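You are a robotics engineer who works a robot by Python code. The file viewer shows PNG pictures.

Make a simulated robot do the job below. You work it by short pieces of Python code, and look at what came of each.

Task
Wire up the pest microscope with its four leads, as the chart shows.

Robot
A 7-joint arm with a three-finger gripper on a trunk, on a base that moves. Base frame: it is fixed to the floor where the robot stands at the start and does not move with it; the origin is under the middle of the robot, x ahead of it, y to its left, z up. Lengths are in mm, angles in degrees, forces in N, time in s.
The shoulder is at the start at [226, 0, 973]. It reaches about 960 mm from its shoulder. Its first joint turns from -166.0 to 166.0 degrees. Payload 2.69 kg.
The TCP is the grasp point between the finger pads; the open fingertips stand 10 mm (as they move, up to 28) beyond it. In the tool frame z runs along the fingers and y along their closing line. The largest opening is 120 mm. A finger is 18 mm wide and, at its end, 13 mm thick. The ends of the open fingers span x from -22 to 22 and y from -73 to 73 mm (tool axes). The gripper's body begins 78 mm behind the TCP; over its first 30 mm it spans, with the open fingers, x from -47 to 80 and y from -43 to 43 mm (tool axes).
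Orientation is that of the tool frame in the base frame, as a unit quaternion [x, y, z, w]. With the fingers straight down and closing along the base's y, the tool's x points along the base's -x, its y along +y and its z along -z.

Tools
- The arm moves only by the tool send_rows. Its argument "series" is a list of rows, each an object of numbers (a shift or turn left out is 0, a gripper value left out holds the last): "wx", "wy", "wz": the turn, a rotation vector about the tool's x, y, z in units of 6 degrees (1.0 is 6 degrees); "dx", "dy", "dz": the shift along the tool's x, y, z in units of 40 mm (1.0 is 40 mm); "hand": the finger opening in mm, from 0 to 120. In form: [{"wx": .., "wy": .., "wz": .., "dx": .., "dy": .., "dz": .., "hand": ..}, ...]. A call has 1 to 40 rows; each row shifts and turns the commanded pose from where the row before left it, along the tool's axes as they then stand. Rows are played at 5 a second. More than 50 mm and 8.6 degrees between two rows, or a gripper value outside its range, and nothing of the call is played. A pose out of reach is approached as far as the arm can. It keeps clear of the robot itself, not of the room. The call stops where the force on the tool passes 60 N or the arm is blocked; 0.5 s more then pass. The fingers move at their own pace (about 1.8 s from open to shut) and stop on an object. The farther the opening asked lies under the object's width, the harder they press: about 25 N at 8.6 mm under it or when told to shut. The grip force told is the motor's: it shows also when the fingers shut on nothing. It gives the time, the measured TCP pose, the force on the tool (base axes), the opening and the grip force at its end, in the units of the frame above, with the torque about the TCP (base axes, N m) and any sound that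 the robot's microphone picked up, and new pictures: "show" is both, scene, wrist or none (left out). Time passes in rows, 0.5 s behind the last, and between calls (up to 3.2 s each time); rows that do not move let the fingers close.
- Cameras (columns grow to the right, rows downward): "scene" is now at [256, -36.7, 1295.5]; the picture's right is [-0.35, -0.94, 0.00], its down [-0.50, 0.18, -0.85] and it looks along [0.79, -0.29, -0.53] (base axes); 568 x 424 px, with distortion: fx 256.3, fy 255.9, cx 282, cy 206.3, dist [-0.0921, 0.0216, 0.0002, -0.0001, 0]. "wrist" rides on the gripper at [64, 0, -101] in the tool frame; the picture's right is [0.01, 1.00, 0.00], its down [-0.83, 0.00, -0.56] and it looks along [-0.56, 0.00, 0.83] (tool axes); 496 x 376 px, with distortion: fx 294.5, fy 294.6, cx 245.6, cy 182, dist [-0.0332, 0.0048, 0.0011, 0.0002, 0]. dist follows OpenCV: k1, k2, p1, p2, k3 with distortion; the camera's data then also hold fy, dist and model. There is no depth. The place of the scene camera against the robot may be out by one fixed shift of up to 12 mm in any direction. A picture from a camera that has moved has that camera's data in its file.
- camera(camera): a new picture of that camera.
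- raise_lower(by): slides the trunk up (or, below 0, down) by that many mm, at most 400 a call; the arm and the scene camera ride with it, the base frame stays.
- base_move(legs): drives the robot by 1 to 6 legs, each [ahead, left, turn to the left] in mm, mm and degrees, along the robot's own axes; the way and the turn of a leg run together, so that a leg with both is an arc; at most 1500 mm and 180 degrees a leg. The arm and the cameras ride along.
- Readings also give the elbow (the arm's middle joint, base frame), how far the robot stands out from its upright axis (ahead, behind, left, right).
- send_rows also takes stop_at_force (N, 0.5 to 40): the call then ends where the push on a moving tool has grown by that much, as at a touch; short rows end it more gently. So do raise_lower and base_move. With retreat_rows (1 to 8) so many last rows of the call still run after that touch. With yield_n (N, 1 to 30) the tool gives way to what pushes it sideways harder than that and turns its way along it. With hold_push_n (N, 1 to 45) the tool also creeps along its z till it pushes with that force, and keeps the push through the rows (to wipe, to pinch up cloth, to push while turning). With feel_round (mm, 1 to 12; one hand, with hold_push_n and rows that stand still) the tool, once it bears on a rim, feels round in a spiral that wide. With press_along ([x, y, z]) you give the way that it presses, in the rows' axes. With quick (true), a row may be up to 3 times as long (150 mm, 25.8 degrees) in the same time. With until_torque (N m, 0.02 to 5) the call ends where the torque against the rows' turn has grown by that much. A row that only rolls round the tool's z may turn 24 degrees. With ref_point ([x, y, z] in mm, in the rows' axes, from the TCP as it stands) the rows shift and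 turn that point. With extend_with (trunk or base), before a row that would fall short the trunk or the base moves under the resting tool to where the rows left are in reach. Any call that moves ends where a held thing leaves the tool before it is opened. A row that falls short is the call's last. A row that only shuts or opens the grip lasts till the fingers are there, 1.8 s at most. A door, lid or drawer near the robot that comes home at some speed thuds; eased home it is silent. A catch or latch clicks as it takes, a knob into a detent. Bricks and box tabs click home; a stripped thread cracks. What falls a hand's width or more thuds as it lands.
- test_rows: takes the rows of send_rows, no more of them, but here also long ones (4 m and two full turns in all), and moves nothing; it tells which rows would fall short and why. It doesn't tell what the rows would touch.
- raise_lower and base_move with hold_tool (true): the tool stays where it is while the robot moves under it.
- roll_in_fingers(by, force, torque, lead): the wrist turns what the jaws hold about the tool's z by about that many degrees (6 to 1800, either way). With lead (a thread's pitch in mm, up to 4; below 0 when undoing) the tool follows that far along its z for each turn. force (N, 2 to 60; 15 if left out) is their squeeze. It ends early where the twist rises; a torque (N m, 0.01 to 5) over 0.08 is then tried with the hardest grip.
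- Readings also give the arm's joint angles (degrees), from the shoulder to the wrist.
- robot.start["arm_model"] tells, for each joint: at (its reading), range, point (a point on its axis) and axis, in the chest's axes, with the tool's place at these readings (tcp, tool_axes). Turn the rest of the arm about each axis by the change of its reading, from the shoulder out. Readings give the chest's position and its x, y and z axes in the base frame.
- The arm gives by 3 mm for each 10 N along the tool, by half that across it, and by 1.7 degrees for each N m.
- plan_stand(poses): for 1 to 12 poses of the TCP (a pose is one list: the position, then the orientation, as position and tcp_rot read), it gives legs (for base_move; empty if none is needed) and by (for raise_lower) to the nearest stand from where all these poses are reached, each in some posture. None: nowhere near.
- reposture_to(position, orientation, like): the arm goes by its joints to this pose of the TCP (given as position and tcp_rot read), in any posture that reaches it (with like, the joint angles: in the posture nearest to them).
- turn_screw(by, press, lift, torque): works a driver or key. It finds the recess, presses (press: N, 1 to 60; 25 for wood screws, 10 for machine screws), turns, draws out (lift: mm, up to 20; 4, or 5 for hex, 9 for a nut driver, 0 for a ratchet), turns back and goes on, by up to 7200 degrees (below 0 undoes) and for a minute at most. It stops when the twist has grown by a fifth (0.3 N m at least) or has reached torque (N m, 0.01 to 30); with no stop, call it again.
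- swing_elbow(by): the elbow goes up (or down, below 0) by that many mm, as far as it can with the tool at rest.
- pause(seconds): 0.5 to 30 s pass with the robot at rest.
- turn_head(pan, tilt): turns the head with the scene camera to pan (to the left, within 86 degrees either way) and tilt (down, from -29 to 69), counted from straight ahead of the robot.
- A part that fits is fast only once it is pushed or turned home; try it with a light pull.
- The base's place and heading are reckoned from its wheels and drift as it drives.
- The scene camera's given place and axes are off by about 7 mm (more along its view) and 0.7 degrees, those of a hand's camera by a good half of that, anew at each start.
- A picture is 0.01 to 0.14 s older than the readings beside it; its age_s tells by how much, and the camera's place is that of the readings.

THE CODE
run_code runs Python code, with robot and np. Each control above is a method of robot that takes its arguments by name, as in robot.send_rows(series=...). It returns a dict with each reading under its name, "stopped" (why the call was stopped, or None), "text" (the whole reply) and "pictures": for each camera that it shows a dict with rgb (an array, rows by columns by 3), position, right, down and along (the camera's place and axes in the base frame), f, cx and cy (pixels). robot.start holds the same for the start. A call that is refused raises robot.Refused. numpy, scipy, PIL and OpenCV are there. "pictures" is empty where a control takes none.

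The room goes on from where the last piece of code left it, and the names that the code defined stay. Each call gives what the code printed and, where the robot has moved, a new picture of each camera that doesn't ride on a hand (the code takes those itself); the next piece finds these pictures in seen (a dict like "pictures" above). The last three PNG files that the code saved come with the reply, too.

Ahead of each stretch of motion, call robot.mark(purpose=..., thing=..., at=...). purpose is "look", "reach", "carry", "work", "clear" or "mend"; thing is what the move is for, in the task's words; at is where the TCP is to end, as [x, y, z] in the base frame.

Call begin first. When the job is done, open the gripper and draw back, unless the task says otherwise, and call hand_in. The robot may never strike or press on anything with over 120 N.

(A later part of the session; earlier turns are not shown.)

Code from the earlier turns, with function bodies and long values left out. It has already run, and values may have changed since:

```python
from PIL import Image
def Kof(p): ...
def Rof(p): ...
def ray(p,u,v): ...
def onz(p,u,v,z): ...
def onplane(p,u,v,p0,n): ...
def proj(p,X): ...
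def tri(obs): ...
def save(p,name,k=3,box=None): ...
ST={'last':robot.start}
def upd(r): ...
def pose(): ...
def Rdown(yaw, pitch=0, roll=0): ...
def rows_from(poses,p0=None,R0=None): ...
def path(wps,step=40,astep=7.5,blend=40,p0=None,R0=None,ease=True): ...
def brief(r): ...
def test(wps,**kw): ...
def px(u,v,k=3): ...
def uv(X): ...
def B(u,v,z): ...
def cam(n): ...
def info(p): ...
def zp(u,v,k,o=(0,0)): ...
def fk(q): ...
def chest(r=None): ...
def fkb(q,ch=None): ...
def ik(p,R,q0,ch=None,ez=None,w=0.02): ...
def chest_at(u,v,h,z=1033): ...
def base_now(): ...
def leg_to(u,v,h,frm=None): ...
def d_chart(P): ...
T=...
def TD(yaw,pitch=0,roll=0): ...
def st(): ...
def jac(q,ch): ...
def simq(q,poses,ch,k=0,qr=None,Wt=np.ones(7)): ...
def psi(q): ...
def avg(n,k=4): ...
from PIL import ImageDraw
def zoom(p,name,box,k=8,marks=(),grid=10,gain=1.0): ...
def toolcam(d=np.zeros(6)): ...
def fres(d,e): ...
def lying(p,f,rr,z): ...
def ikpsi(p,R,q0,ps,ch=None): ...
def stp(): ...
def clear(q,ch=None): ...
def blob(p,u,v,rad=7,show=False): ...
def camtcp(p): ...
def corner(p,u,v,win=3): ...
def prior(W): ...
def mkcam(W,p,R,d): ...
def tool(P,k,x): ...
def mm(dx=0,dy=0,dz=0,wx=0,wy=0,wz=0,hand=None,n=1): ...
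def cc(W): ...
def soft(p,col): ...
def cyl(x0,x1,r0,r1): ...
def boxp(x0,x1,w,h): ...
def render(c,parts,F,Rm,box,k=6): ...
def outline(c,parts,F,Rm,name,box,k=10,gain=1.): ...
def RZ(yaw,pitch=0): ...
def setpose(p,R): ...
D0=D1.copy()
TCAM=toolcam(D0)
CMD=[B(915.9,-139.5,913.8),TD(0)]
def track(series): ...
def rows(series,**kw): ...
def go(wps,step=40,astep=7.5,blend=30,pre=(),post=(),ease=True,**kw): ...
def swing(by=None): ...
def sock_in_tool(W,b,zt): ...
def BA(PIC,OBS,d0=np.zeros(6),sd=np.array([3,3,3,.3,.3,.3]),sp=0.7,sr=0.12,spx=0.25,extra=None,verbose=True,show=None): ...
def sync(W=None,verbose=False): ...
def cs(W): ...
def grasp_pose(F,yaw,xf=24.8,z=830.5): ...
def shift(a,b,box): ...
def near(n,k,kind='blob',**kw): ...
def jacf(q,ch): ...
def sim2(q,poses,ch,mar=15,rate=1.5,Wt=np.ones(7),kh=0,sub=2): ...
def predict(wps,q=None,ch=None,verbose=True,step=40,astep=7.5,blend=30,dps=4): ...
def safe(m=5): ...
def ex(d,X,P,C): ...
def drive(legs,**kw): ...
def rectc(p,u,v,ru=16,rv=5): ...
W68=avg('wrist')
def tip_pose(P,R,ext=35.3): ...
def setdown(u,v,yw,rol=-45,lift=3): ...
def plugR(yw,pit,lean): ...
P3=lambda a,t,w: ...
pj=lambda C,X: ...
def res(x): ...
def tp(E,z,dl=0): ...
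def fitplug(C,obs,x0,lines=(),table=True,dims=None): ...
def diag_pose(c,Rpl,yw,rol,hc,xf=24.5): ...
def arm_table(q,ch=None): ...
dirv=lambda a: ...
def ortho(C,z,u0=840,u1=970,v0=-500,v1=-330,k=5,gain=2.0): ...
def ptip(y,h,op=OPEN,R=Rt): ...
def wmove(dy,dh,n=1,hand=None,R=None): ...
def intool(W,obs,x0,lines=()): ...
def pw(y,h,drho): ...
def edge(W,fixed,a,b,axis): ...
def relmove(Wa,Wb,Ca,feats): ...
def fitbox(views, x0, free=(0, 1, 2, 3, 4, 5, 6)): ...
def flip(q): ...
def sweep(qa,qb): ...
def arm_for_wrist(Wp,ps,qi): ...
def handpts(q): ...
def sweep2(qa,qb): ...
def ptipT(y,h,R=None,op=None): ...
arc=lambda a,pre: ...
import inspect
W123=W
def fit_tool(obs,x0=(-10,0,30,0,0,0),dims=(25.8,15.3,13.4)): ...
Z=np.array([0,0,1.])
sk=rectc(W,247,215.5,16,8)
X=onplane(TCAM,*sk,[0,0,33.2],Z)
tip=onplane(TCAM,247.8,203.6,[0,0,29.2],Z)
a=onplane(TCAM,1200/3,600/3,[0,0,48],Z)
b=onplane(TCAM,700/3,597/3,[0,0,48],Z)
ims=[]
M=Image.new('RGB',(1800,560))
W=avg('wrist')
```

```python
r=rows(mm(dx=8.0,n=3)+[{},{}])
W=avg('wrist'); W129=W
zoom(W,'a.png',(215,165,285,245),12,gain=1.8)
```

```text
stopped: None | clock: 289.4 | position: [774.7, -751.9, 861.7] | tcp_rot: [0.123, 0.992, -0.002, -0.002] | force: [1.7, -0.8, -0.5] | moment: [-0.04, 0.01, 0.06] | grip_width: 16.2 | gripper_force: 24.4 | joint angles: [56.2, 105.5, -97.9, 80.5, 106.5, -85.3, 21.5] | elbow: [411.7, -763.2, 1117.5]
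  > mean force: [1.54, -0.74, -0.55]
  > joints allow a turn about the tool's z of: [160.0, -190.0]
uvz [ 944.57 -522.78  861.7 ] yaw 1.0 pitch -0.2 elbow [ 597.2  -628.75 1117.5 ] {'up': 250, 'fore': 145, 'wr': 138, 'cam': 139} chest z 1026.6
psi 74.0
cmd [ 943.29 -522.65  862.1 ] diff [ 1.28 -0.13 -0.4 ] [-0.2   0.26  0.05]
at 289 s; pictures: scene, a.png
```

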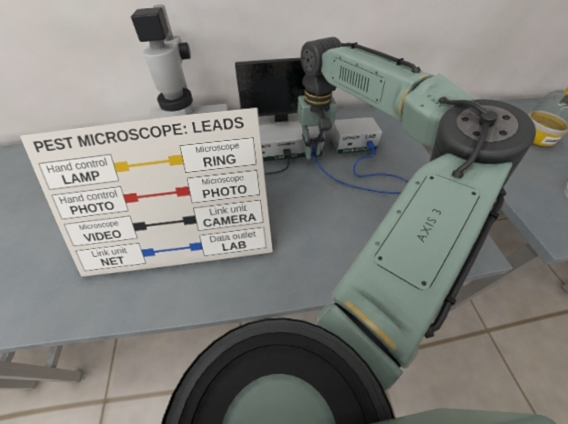

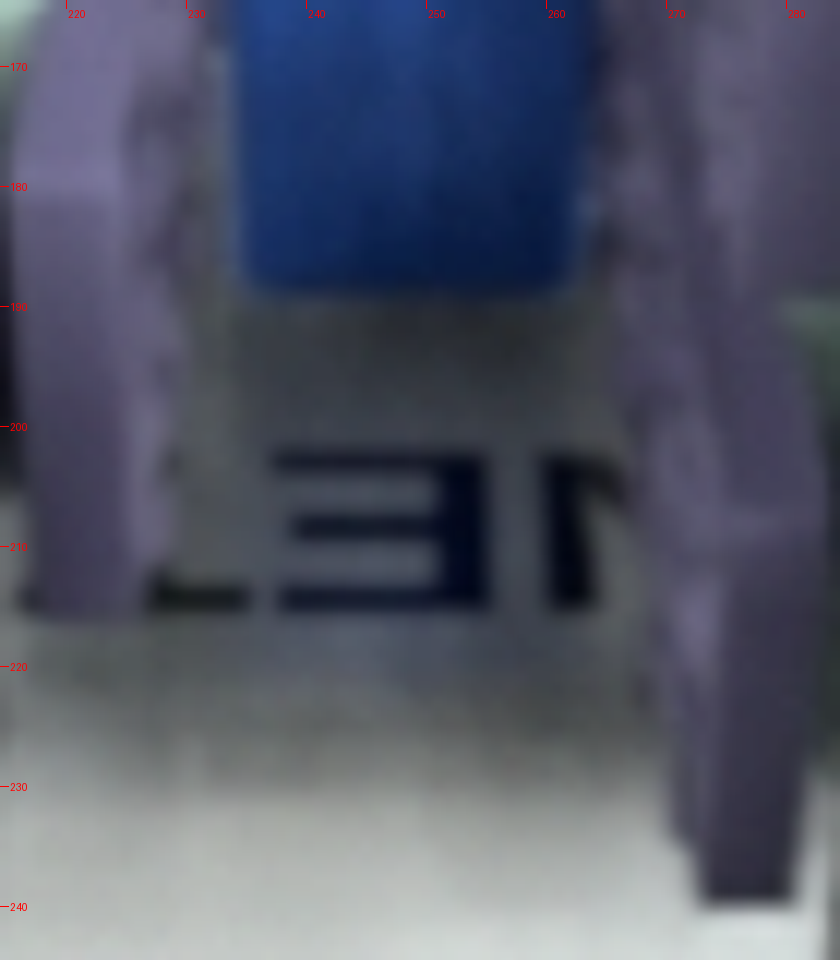

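```python
r=rows(mm(dx=0.9)+[{},{}])
W=avg('wrist'); W130=W
zoom(W,'a.png',(215,165,285,245),12,gain=1.8)
# plan the draw-back
Rb=TD(1.0)
wps_b=[(CMD[0]+[0,0,50]-dirv(1)*8,Rb,24),(B(870,-560,960),Rb,50)]
predict(wps_b)
```

```text
stopped: None | clock: 290.1 | position: [774.5, -751.9, 861.6] | tcp_rot: [0.123, 0.992, -0.001, 0.001] | force: [5.4, -1.2, 0.4] | moment: [-0.01, -0.12, 0.04] | grip_width: 16.2 | gripper_force: 24.9 | joint angles: [56.5, 105.5, -97.8, 80.8, 106.4, -85.0, 21.6] | elbow: [414.1, -764.2, 1117.5]
  > mean force: [5.77, -0.56, -0.82]
  > joints allow a turn about the tool's z of: [160.0, -190.0]
uvz [ 944.38 -522.83  861.6 ] yaw 1.0 pitch 0.1 elbow [ 599.78 -629.09 1117.5 ] {'up': 251, 'fore': 145, 'wr': 138, 'cam': 140} chest z 1026.6
psi 74.0
cmd [ 942.39 -522.67  862.1 ] diff [ 1.98 -0.17 -0.5 ] [-0.13 -0.1   0.05]
end [ 70. 109. -84.  90. 109. -96.  21.] psi 80 min {'up': 255, 'fore': 148, 'wr': 127, 'cam': 127, 'lim': 15, 'err': 0, 'worst': 148}
at 290 s; pictures: scene, a.png
```

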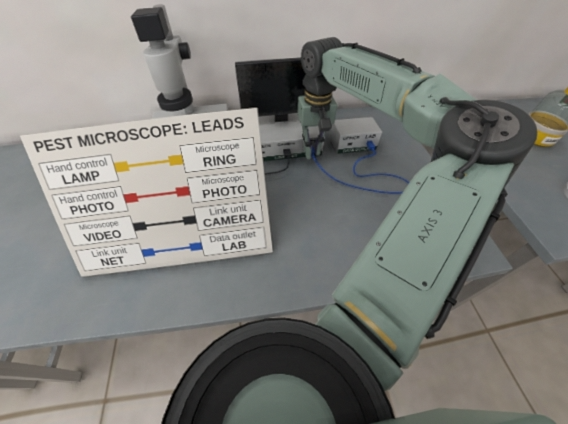

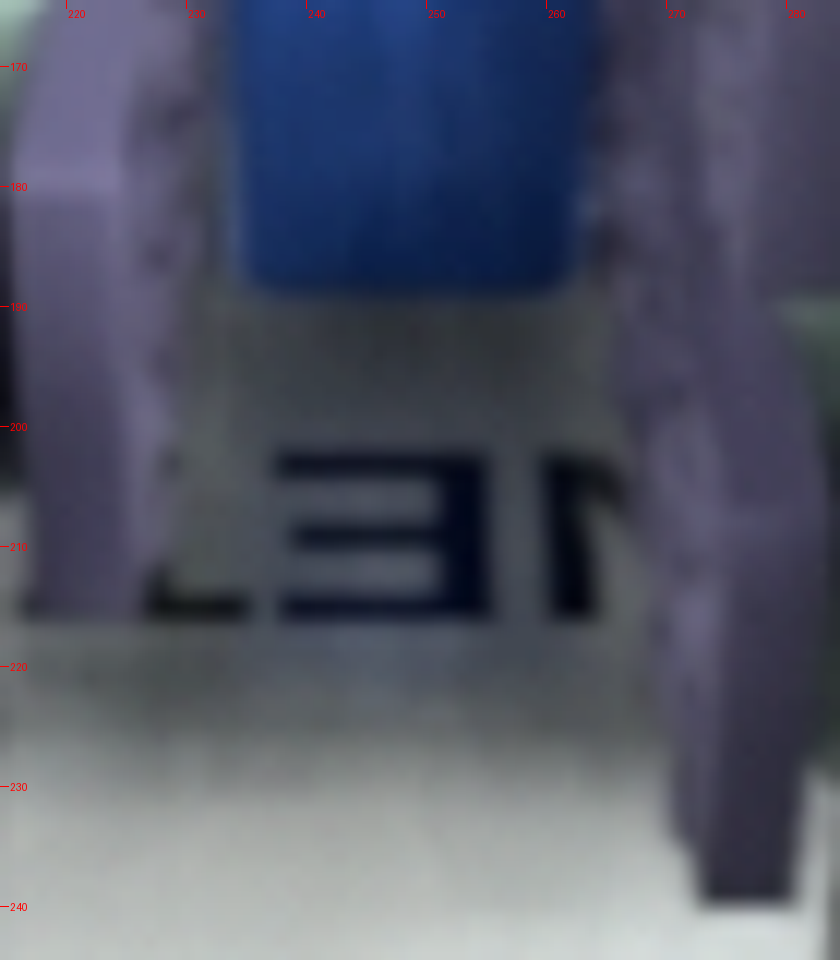

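```python
end=B(850,-570,985)
wps_b=[(CMD[0]+[0,0,48]-dirv(1)*3,Rb,28),(end,Rb,70)]
predict(wps_b)
assert min(ST['pred'][k] for k in('worst','wr','cam'))>10
robot.mark(purpose='clear',thing='blue lead in Link unit NET',at=[float(a) for a in end])
r=go(wps_b,blend=15,pre=mm(dx=-1.2)+[{'hand':28}])
W=avg('wrist'); W131=W; save(W,'b.png')
S=avg('scene'); zoom(S,'a.png',(240,100,440,230),6,gain=1.2)
```

```text
end [ 73. 109. -79.  91. 109. -99.  21.] psi 83 min {'up': 254, 'fore': 149, 'wr': 127, 'cam': 128, 'lim': 15, 'err': 0, 'worst': 149}
stopped: None | clock: 292.4 | position: [672.0, -772.6, 984.6] | tcp_rot: [0.121, 0.993, 0.0, -0.002] | force: [-1.1, -0.1, -0.1] | moment: [0.01, -0.01, 0.02] | grip_width: 69.2 | gripper_force: 0.0 | joint angles: [73.2, 112.3, -82.9, 91.4, 112.6, -96.1, 19.7] | elbow: [310.8, -775.0, 1166.9]
  > joints allow a turn about the tool's z of: [50.0, -190.0]
uvz [ 850.87 -569.65  984.6 ] yaw 1.3 pitch -0.2 elbow [ 502.91 -666.56 1166.9 ] {'up': 301, 'fore': 209, 'wr': 133, 'cam': 172} chest z 1028.3
psi 78.2
cmd [ 850. -570.  985.] diff [ 0.87  0.35 -0.4 ] [0.03 0.23 0.29]
at 292 s; pictures: scene, b.png, a.png
```

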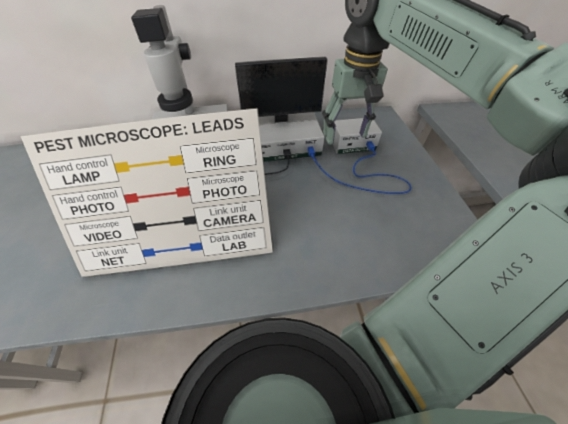

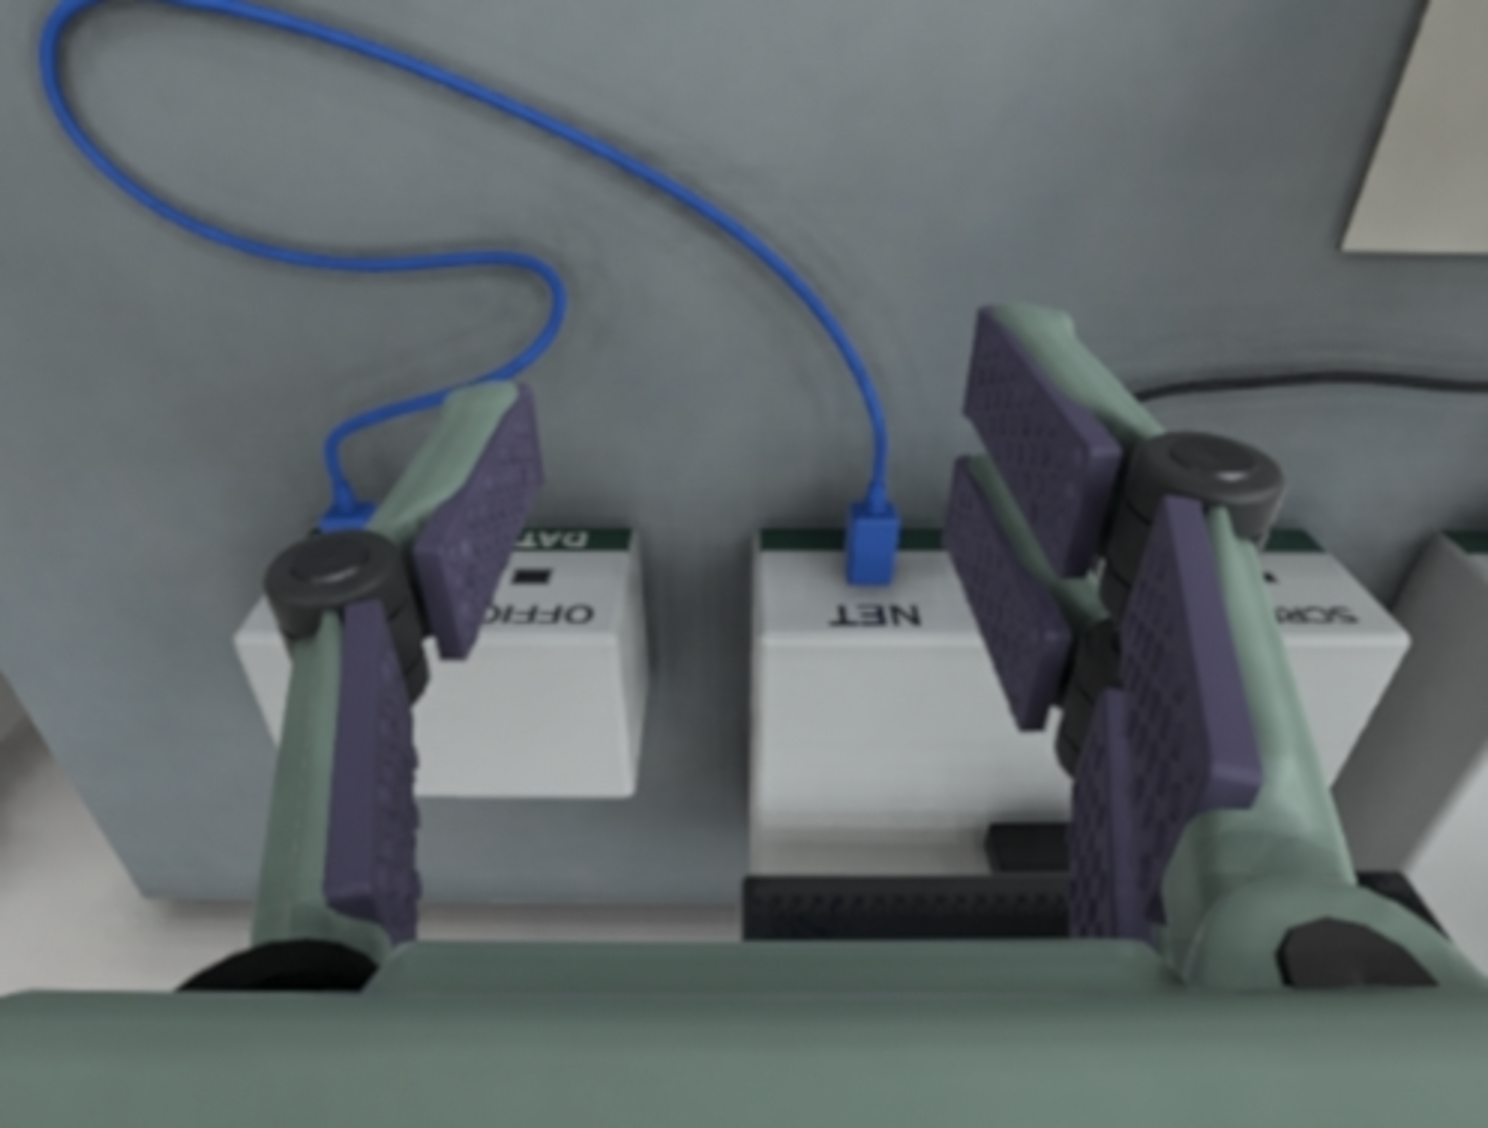

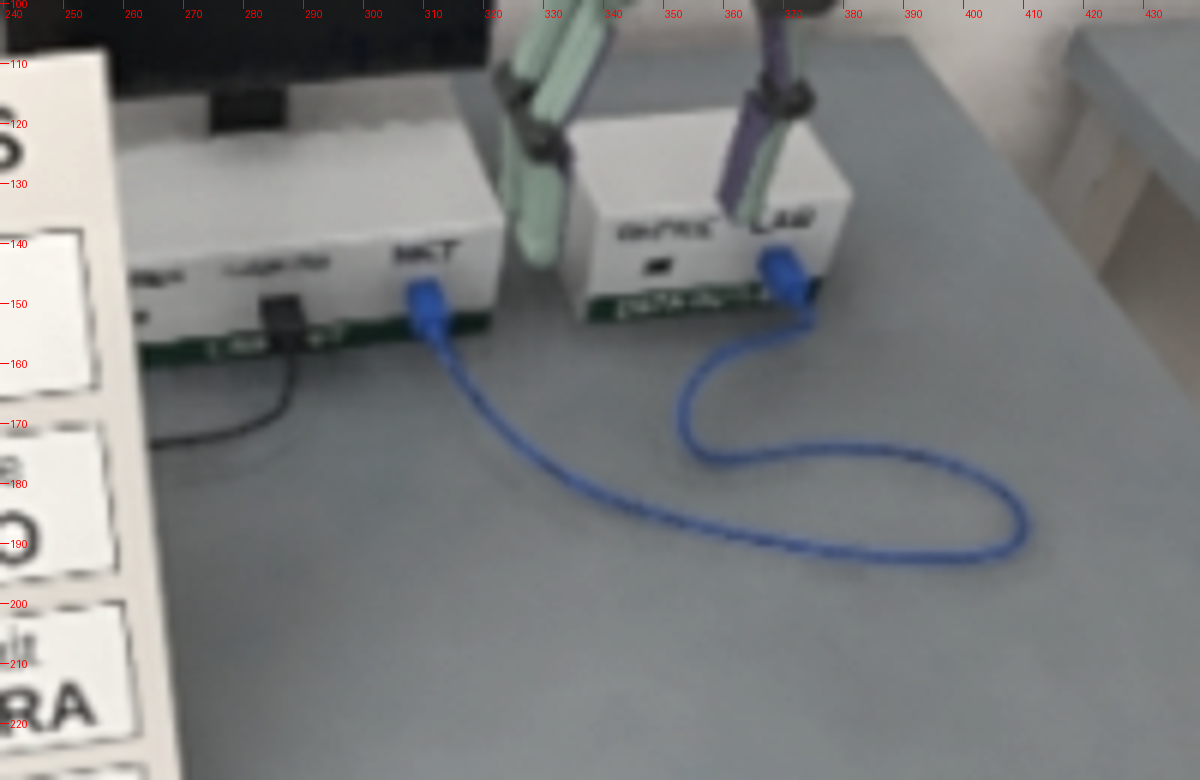

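```python
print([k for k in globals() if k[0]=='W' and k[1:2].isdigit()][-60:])
ks=['W100','W101','W102','W103','W104','W105','W106','W107','W115','W116','W120','W125']
M=Image.new('RGB',(496*4,376*3))
for i,k in enumerate(ks):
    p=globals()[k]; im=Image.fromarray(np.clip(p['rgb']*1.3,0,255).astype(np.uint8)); ImageDraw.Draw(im).text((3,3),k,fill=(255,0,0)); M.paste(im,((i%4)*496,(i//4)*376))
M.save('a.png')
zoom(W123,'b.png',(0,190,110,340),8,gain=1.4)
```

```text
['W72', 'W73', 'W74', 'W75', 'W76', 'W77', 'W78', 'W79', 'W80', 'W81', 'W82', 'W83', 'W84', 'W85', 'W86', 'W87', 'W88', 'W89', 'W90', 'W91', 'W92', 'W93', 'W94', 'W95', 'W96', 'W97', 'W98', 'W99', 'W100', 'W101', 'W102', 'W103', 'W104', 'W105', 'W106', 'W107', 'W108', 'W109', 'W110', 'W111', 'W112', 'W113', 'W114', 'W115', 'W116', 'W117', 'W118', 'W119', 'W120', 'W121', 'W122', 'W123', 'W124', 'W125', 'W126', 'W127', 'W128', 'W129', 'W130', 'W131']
at 292 s; pictures: a.png, b.png
```

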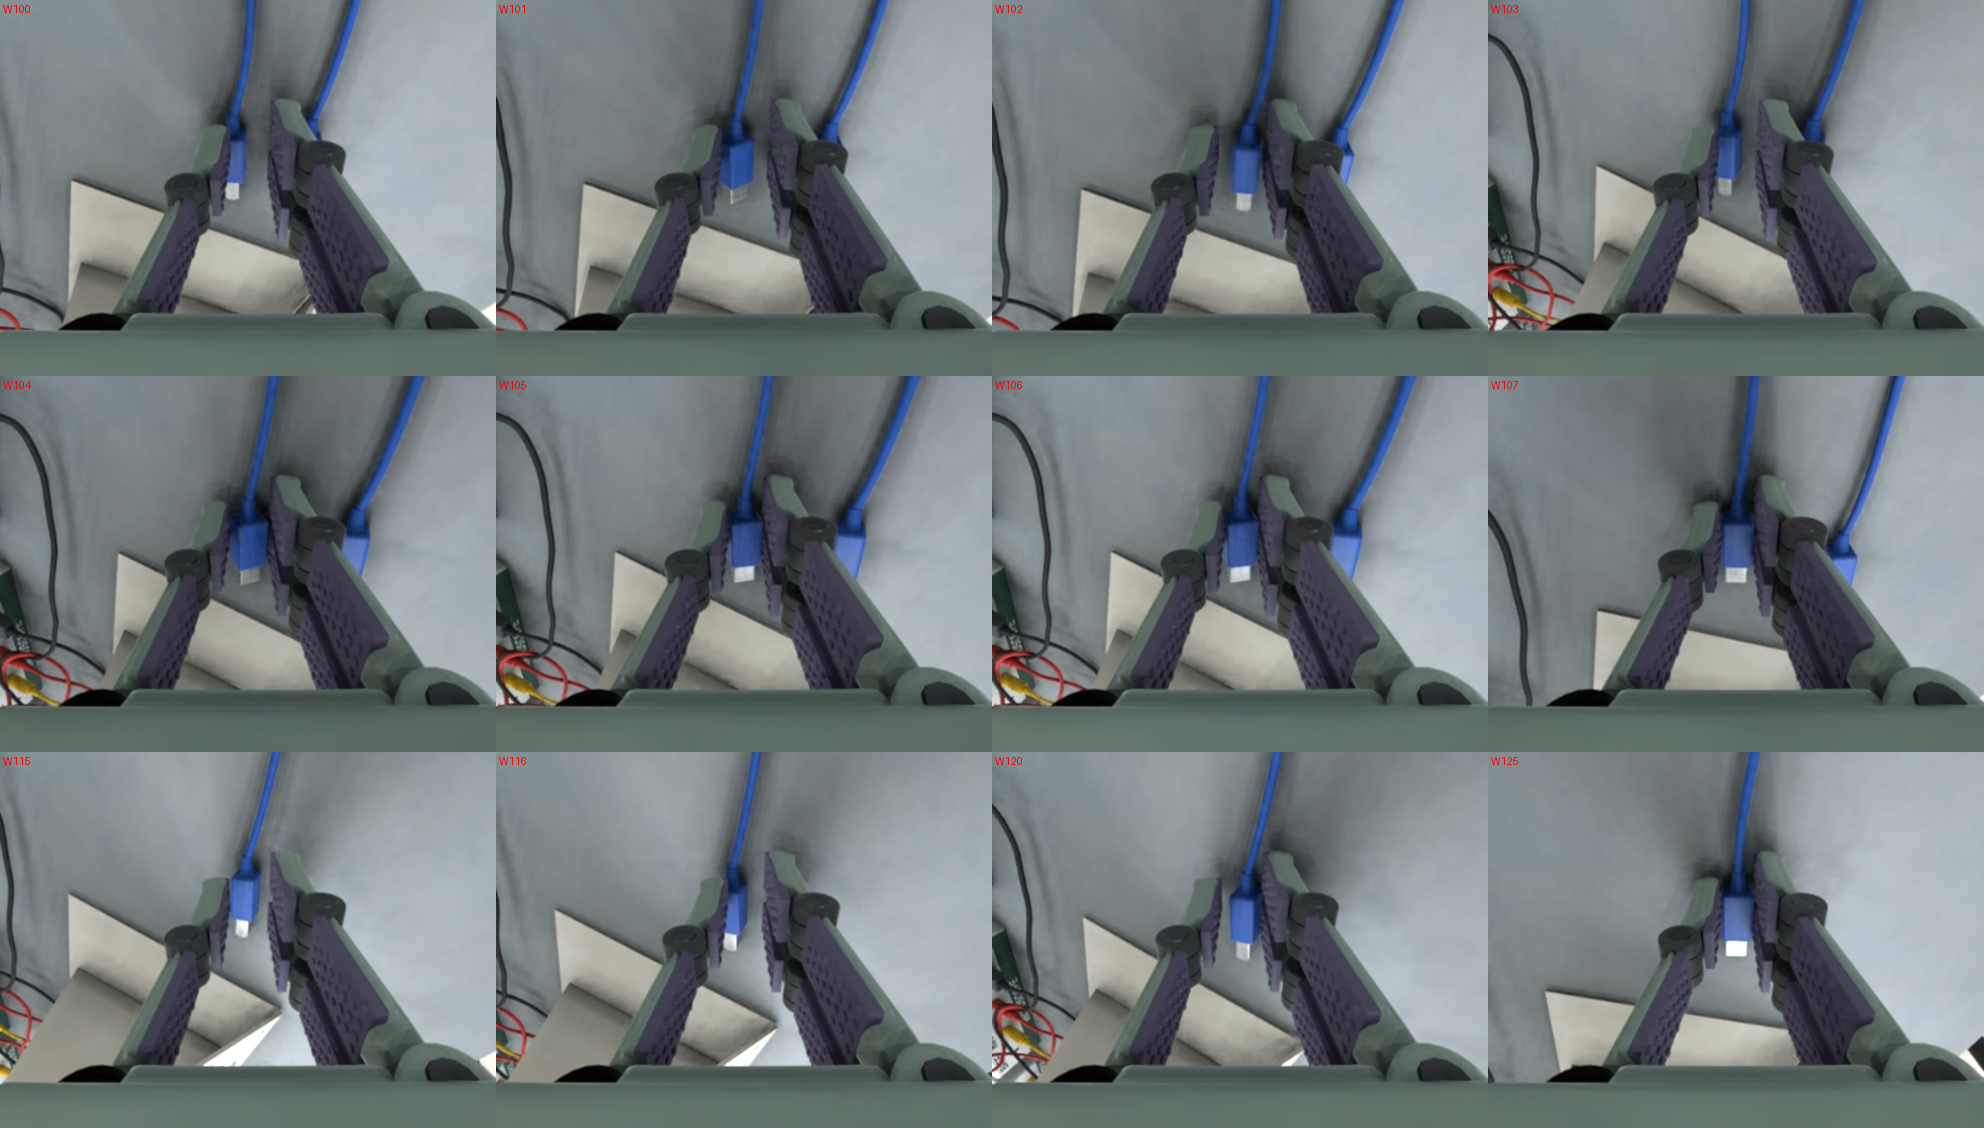

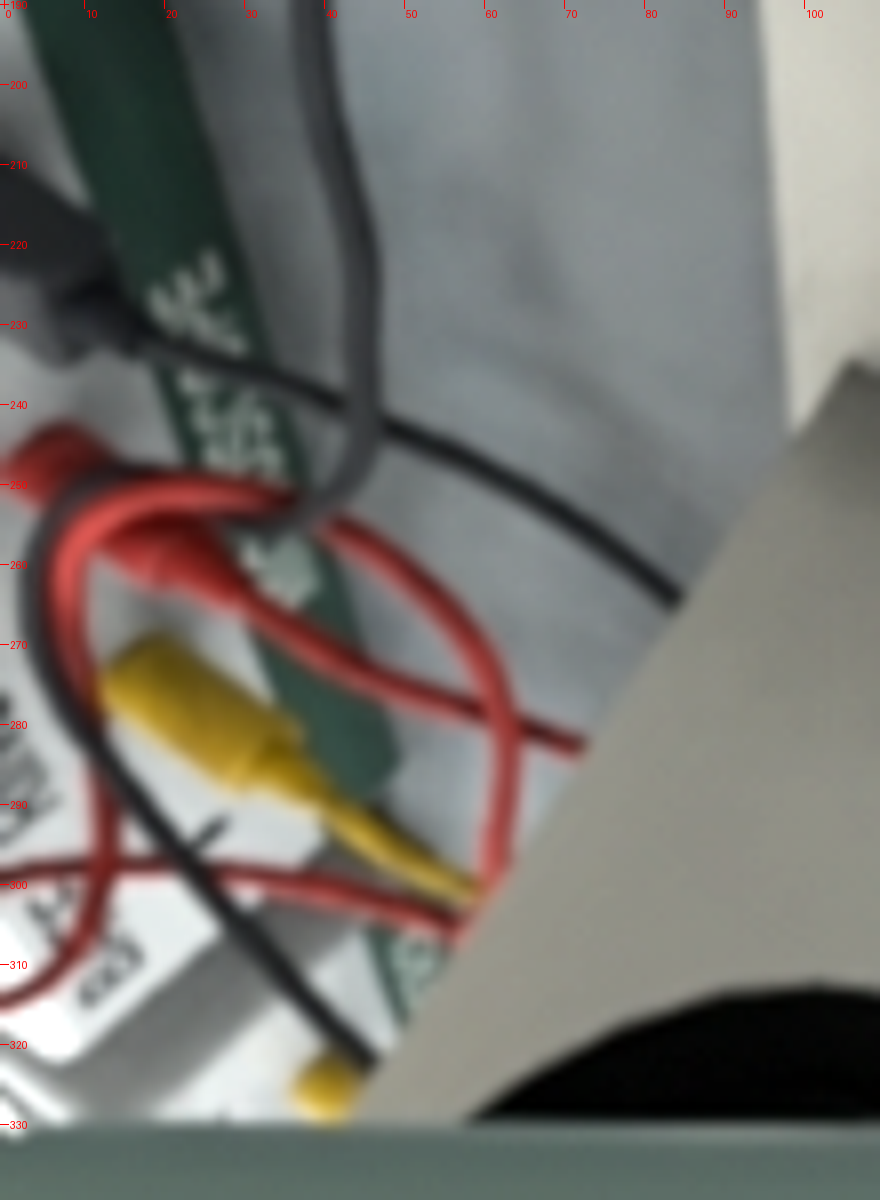

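```python
ks=['W%d'%i for i in range(64,100) if 'W%d'%i in globals()]
M=Image.new('RGB',(330*6,250*6))
for i,k in enumerate(ks):
    p=globals()[k]; im=Image.fromarray(np.clip(p['rgb']*1.3,0,255).astype(np.uint8)).resize((330,250)); ImageDraw.Draw(im).text((3,3),k,fill=(255,0,0)); M.paste(im,((i%6)*330,(i//6)*250))
M.save('a.png')
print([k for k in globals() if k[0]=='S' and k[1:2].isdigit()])
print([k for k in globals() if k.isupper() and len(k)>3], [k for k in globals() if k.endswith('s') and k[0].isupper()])
```

```text
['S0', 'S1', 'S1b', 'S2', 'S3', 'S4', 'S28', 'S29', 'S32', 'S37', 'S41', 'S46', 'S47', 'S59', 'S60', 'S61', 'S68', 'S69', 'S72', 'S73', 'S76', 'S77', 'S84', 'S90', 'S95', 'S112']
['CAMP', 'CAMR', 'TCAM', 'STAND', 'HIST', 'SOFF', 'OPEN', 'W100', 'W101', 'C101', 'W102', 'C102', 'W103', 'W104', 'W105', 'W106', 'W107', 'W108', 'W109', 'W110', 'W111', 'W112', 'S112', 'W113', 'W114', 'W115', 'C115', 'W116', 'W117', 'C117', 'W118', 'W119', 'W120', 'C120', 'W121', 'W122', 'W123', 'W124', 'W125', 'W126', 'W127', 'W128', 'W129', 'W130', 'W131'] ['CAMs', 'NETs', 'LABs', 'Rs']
at 292 s; pictures: a.png
```

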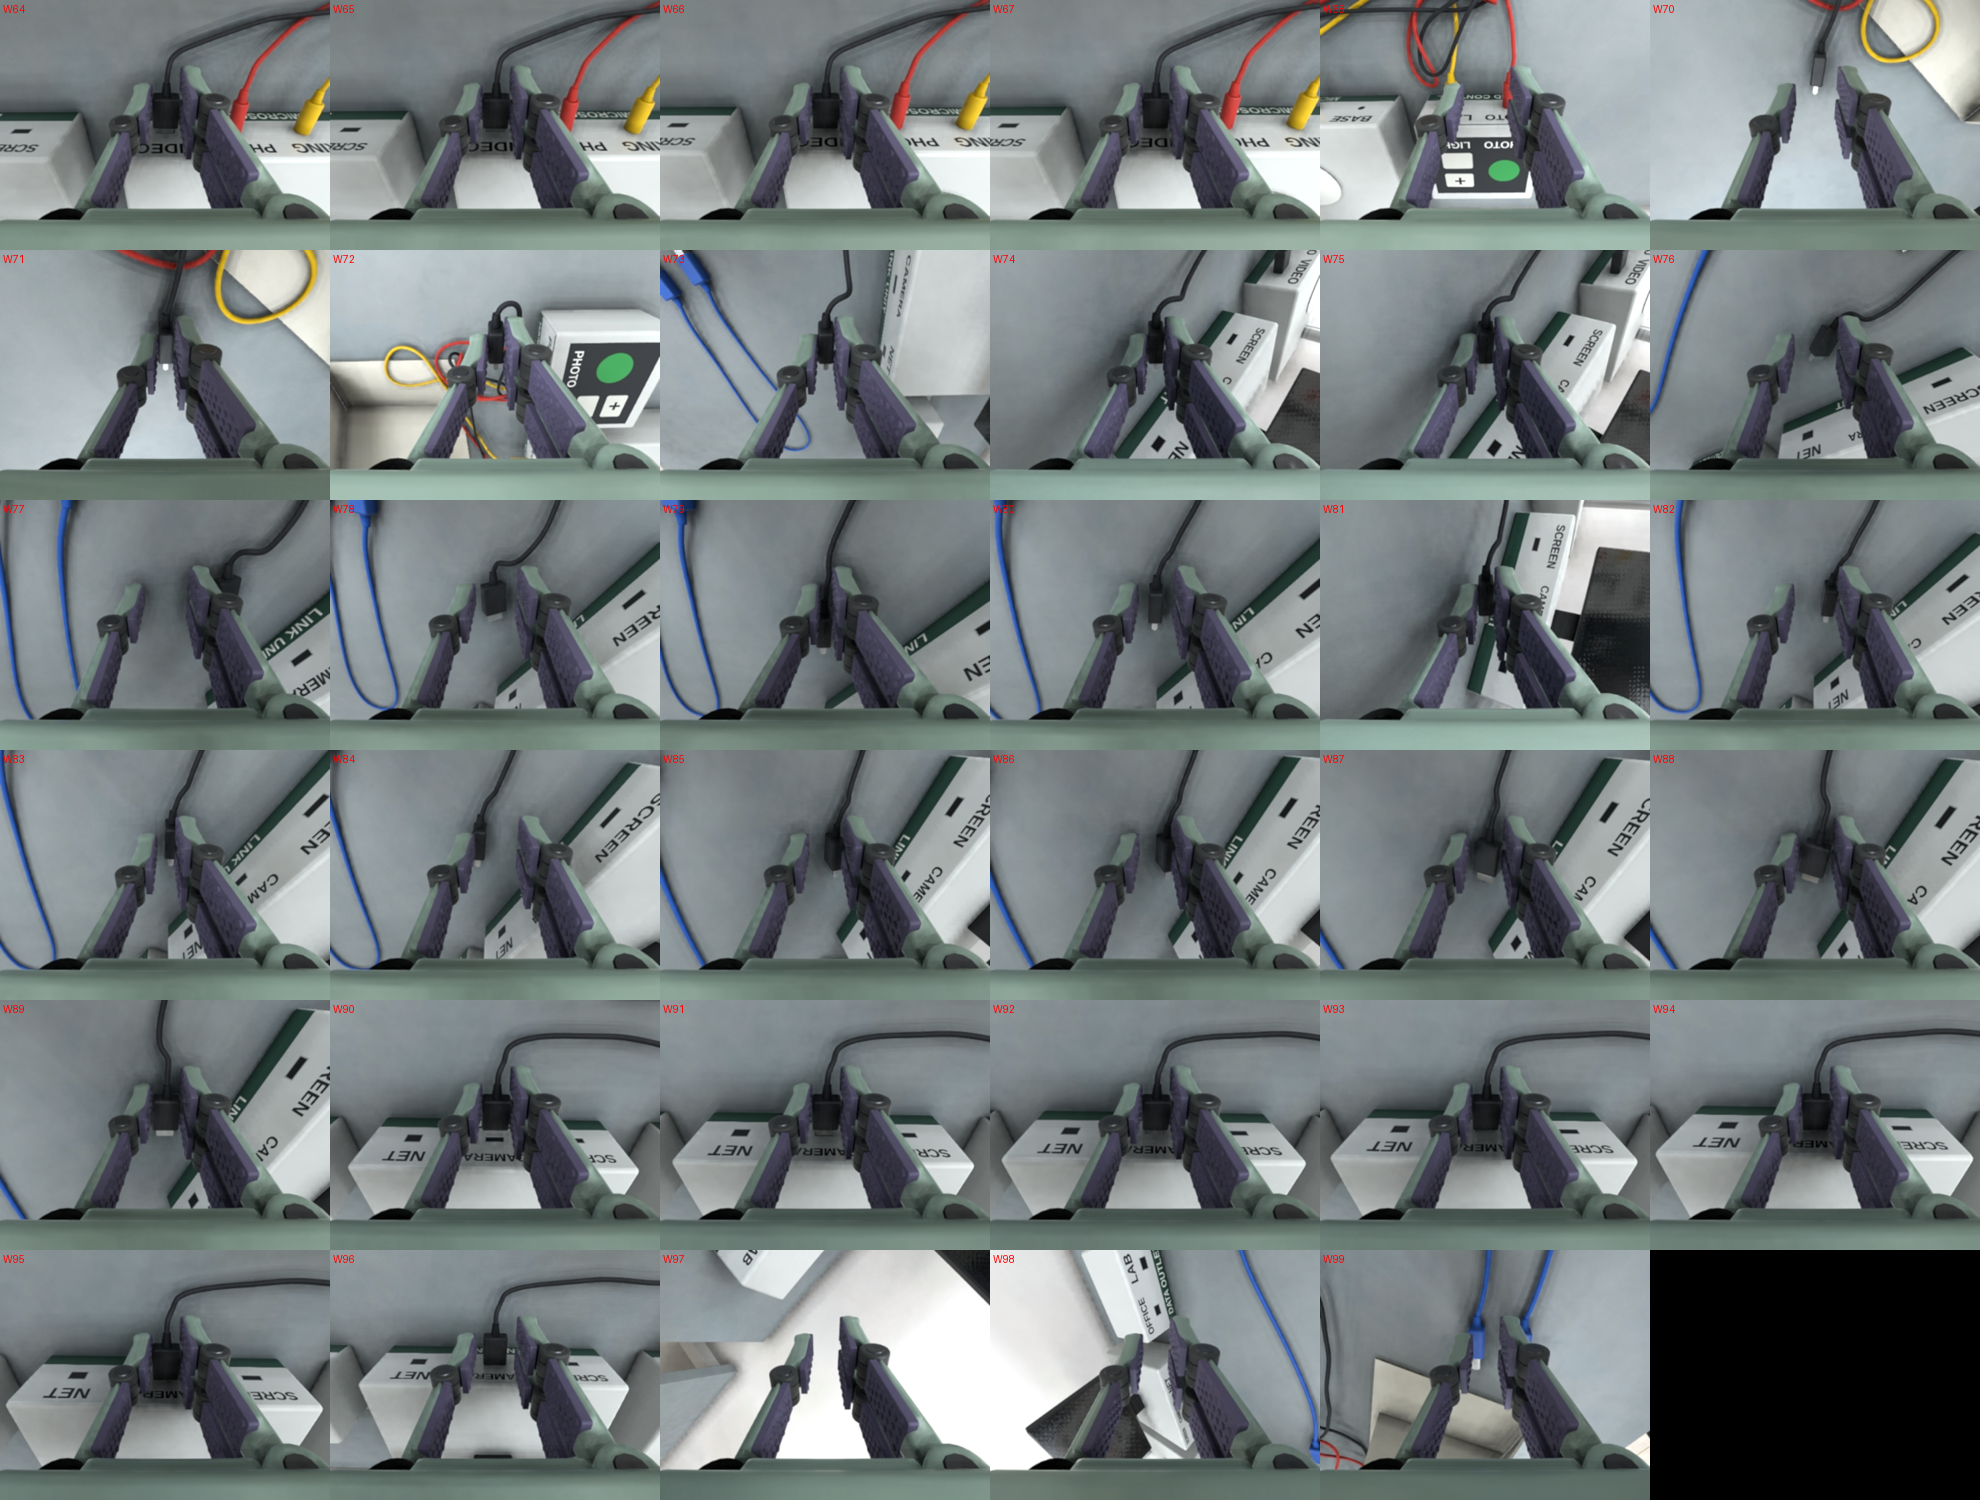

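```python
ks=['S69','S72','S73','S76','S84','S95']
M=Image.new('RGB',(568*3,424*2))
for i,k in enumerate(ks):
    p=globals()[k]; im=Image.fromarray(np.clip(p['rgb']*1.15,0,255).astype(np.uint8)); ImageDraw.Draw(im).text((3,3),k,fill=(255,0,0)); M.paste(im,((i%3)*568,(i//3)*424)); print(k,uv(np.array(p['position'])))
M.save('a.png')
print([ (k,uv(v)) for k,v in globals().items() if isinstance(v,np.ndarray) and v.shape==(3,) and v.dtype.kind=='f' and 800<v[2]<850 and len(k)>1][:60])
```

```text
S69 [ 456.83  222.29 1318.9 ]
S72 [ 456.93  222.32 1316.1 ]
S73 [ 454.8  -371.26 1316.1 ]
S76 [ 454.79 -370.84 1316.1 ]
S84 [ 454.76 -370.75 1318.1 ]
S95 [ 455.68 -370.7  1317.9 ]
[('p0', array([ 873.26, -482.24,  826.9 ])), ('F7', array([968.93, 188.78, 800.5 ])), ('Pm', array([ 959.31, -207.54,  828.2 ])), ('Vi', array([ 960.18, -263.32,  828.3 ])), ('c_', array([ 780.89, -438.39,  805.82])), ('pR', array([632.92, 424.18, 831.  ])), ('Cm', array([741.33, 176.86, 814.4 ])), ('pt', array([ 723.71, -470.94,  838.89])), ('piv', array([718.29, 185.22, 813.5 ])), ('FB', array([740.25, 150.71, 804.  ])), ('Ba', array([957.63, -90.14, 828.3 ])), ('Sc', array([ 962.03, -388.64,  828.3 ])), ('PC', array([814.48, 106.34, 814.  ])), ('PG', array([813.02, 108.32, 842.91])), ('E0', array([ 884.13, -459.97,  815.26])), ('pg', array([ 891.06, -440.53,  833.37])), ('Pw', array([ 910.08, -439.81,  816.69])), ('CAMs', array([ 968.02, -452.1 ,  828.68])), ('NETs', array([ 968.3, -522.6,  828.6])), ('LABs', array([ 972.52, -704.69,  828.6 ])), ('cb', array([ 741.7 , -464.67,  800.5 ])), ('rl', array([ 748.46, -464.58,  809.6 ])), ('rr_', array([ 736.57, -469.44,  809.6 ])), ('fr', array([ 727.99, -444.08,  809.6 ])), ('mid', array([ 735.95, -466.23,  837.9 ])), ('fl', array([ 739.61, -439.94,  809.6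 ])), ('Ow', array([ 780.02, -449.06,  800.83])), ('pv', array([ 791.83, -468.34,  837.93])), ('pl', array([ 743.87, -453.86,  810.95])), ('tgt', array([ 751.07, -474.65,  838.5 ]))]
at 292 s; pictures: a.png
```

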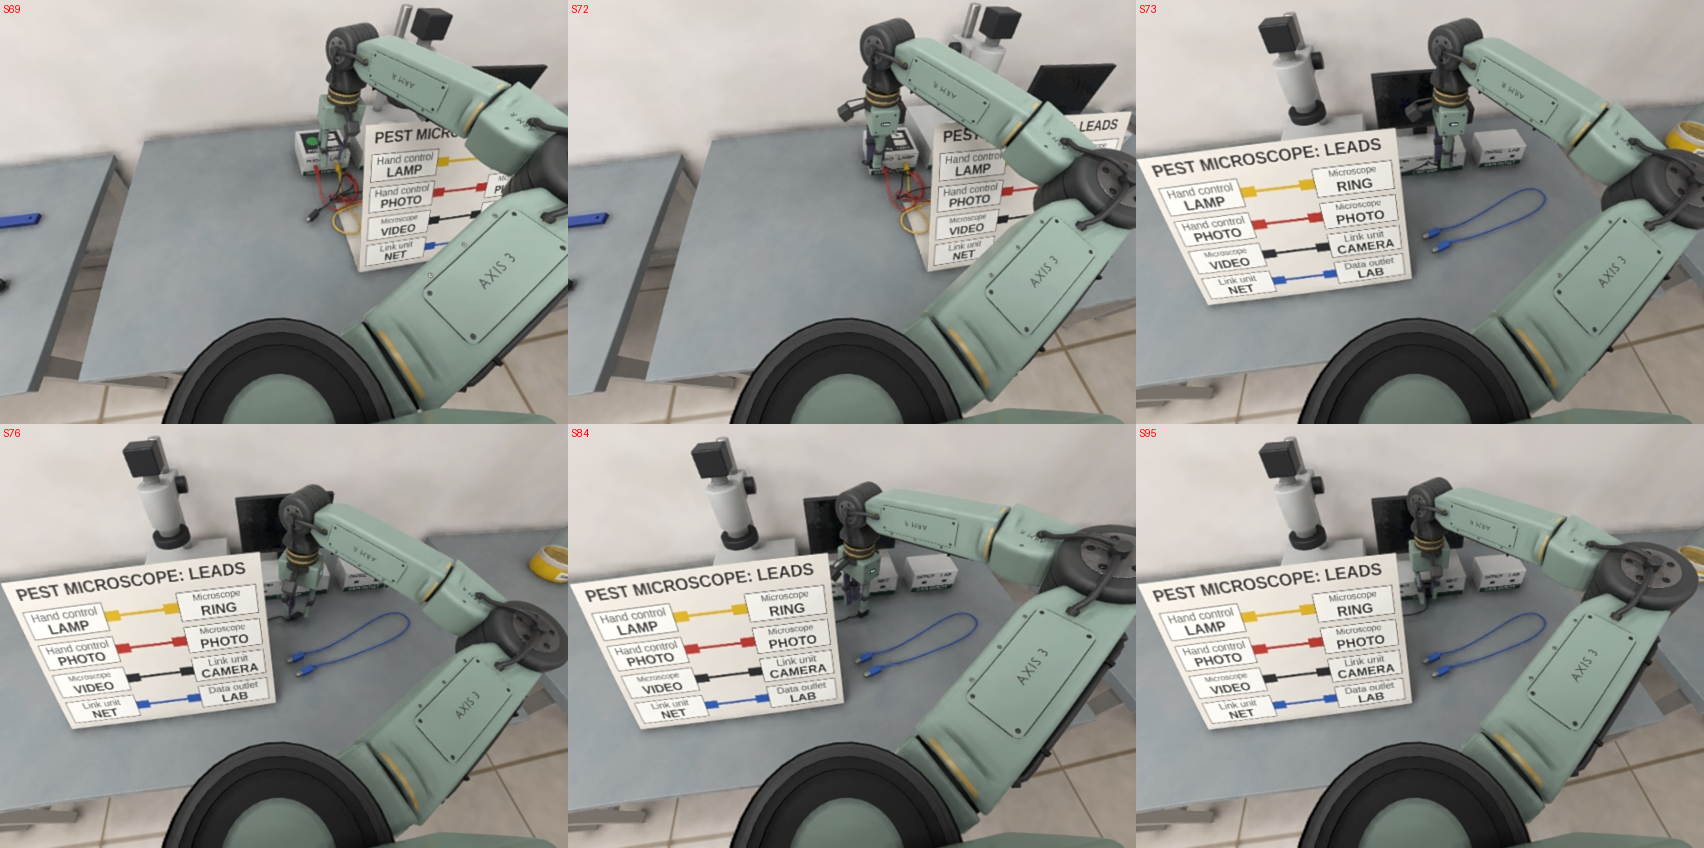

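```python
print(uv(onz(W69,*(np.array([1507-1320,100])*496/330),828)), uv(onz(W69,*(np.array([1452-1320,95])*496/330),828)))
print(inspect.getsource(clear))
T=[B(945,95,828),B(945,40,828),B(945,-150,828),B(945,-207,828),B(945,-263,828)]
for pos,R in [(B(890,-560,1000),TD(1,0,35)),(B(890,-560,1000),TD(1,0,42)),(B(890,-540,990),TD(20,0,38)),(B(880,-540,990),TD(30,10,35))]:
    C=mkcam(W131,pos,R,D0); print(uv(pos+R.apply([64,0,-101])),[pj(C,t).round() for t in T]); predict([(pos,R,None)])
```

```text
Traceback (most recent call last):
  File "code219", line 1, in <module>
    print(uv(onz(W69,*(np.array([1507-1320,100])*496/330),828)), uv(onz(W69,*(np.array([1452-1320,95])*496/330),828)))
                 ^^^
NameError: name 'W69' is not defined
at 292 s; pictures: none, as the robot has not moved
```

```python
print(uv(onz(W68,*(np.array([1507-1320,100])*496/330),828)), uv(onz(W68,*(np.array([1452-1320,95])*496/330),828)))
T=[B(945,95,828),B(945,40,828),B(945,-150,828),B(945,-207,828),B(945,-263,828)]
for pos,R in [(B(890,-560,1000),TD(1,0,35)),(B(890,-560,1000),TD(1,0,42)),(B(890,-540,990),TD(20,0,38)),(B(880,-540,990),TD(30,10,35))]:
    C=mkcam(W131,pos,R,D0); print(uv(pos+R.apply([64,0,-101])),[pj(C,t).round() for t in T]); predict([(pos,R,None)])
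```

```text
[951.92  73.78 828.  ] [946.51  14.88 828.  ]
[ 827.02 -619.04 1082.73] [array([460.,  69.]), array([448.,  72.]), array([393.,  85.]), array([372.,  90.]), array([348.,  95.])]
end [  68.  102.  -81.   68.  134. -100.    8.] psi 90 min {'up': 281, 'fore': 220, 'wr': 139, 'cam': 177, 'lim': 15, 'err': 0, 'worst': 220}
[ 827.19 -628.69 1075.06] [array([417.,  63.]), array([406.,  66.]), array([359.,  80.]), array([340.,  86.]), array([319.,  92.])]
end [  68.  101.  -83.   65.  140. -100.    5.] psi 90 min {'up': 280, 'fore': 220, 'wr': 139, 'cam': 177, 'lim': 15, 'err': 0, 'worst': 220}
[ 851.13 -620.32 1069.59] [array([400., 163.]), array([391., 162.]), array([347., 161.]), array([329., 161.]), array([308., 160.])]
end [  59.  108.  -96.   58.  145. -106.  -14.] psi 76 min {'up': 265, 'fore': 218, 'wr': 137, 'cam': 177, 'lim': 9, 'err': 0, 'worst': 218}
[ 835.57 -624.17 1062.37] [array([386., 171.]), array([377., 170.]), array([335., 164.]), array([318., 162.]), array([298., 159.])]
end [  65.  105.  -88.   67.  140. -102.  -18.] psi 83 min {'up': 278, 'fore': 217, 'wr': 136, 'cam': 178, 'lim': 13, 'err': 0, 'worst': 217}
at 292 s; pictures: none, as the robot has not moved
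```

```python
pos,R=B(905,-560,1000),TD(1,0,38)
predict([(pos,R,None)]); assert min(ST['pred'][k] for k in('worst','wr','cam'))>10 and ST['pred']['lim']>5
robot.mark(purpose='look',thing='red and yellow leads at the hand control, behind the chart',at=[float(a) for a in pos])
r=go([(pos,R,None)])
W=avg('wrist',8); W132=W; save(W,'b.png')
zoom(W,'a.png',(300,20,480,140),8,gain=1.3)
```

```text
end [  65.  103.  -84.   62.  138. -100.    5.] psi 88 min {'up': 275, 'fore': 219, 'wr': 138, 'cam': 176, 'lim': 15, 'err': 0, 'worst': 219}
stopped: None | clock: 294.4 | position: [726.7, -777.0, 1001.7] | tcp_rot: [0.116, 0.939, 0.322, 0.039] | force: [0.5, 0.2, 1.3] | moment: [0.0, 0.0, 0.03] | grip_width: 69.2 | gripper_force: 0.0 | joint angles: [64.1, 98.5, -77.0, 61.9, 130.5, -103.5, 8.0] | elbow: [369.9, -786.1, 1091.9]
  > joints allow a turn about the tool's z of: [180.0, -180.0]
uvz [ 904.82 -559.58 1001.7 ] yaw 1.1 pitch -0.1 elbow [ 562.85 -661.8  1091.9 ] {'up': 267, 'fore': 289, 'wr': 193, 'cam': 221} chest z 1028.0
psi 96.8
cmd [ 905. -560. 1000.] diff [-0.18  0.42  1.7 ] [-0.13  0.12  0.13]
at 294 s; pictures: scene, b.png, a.png
```

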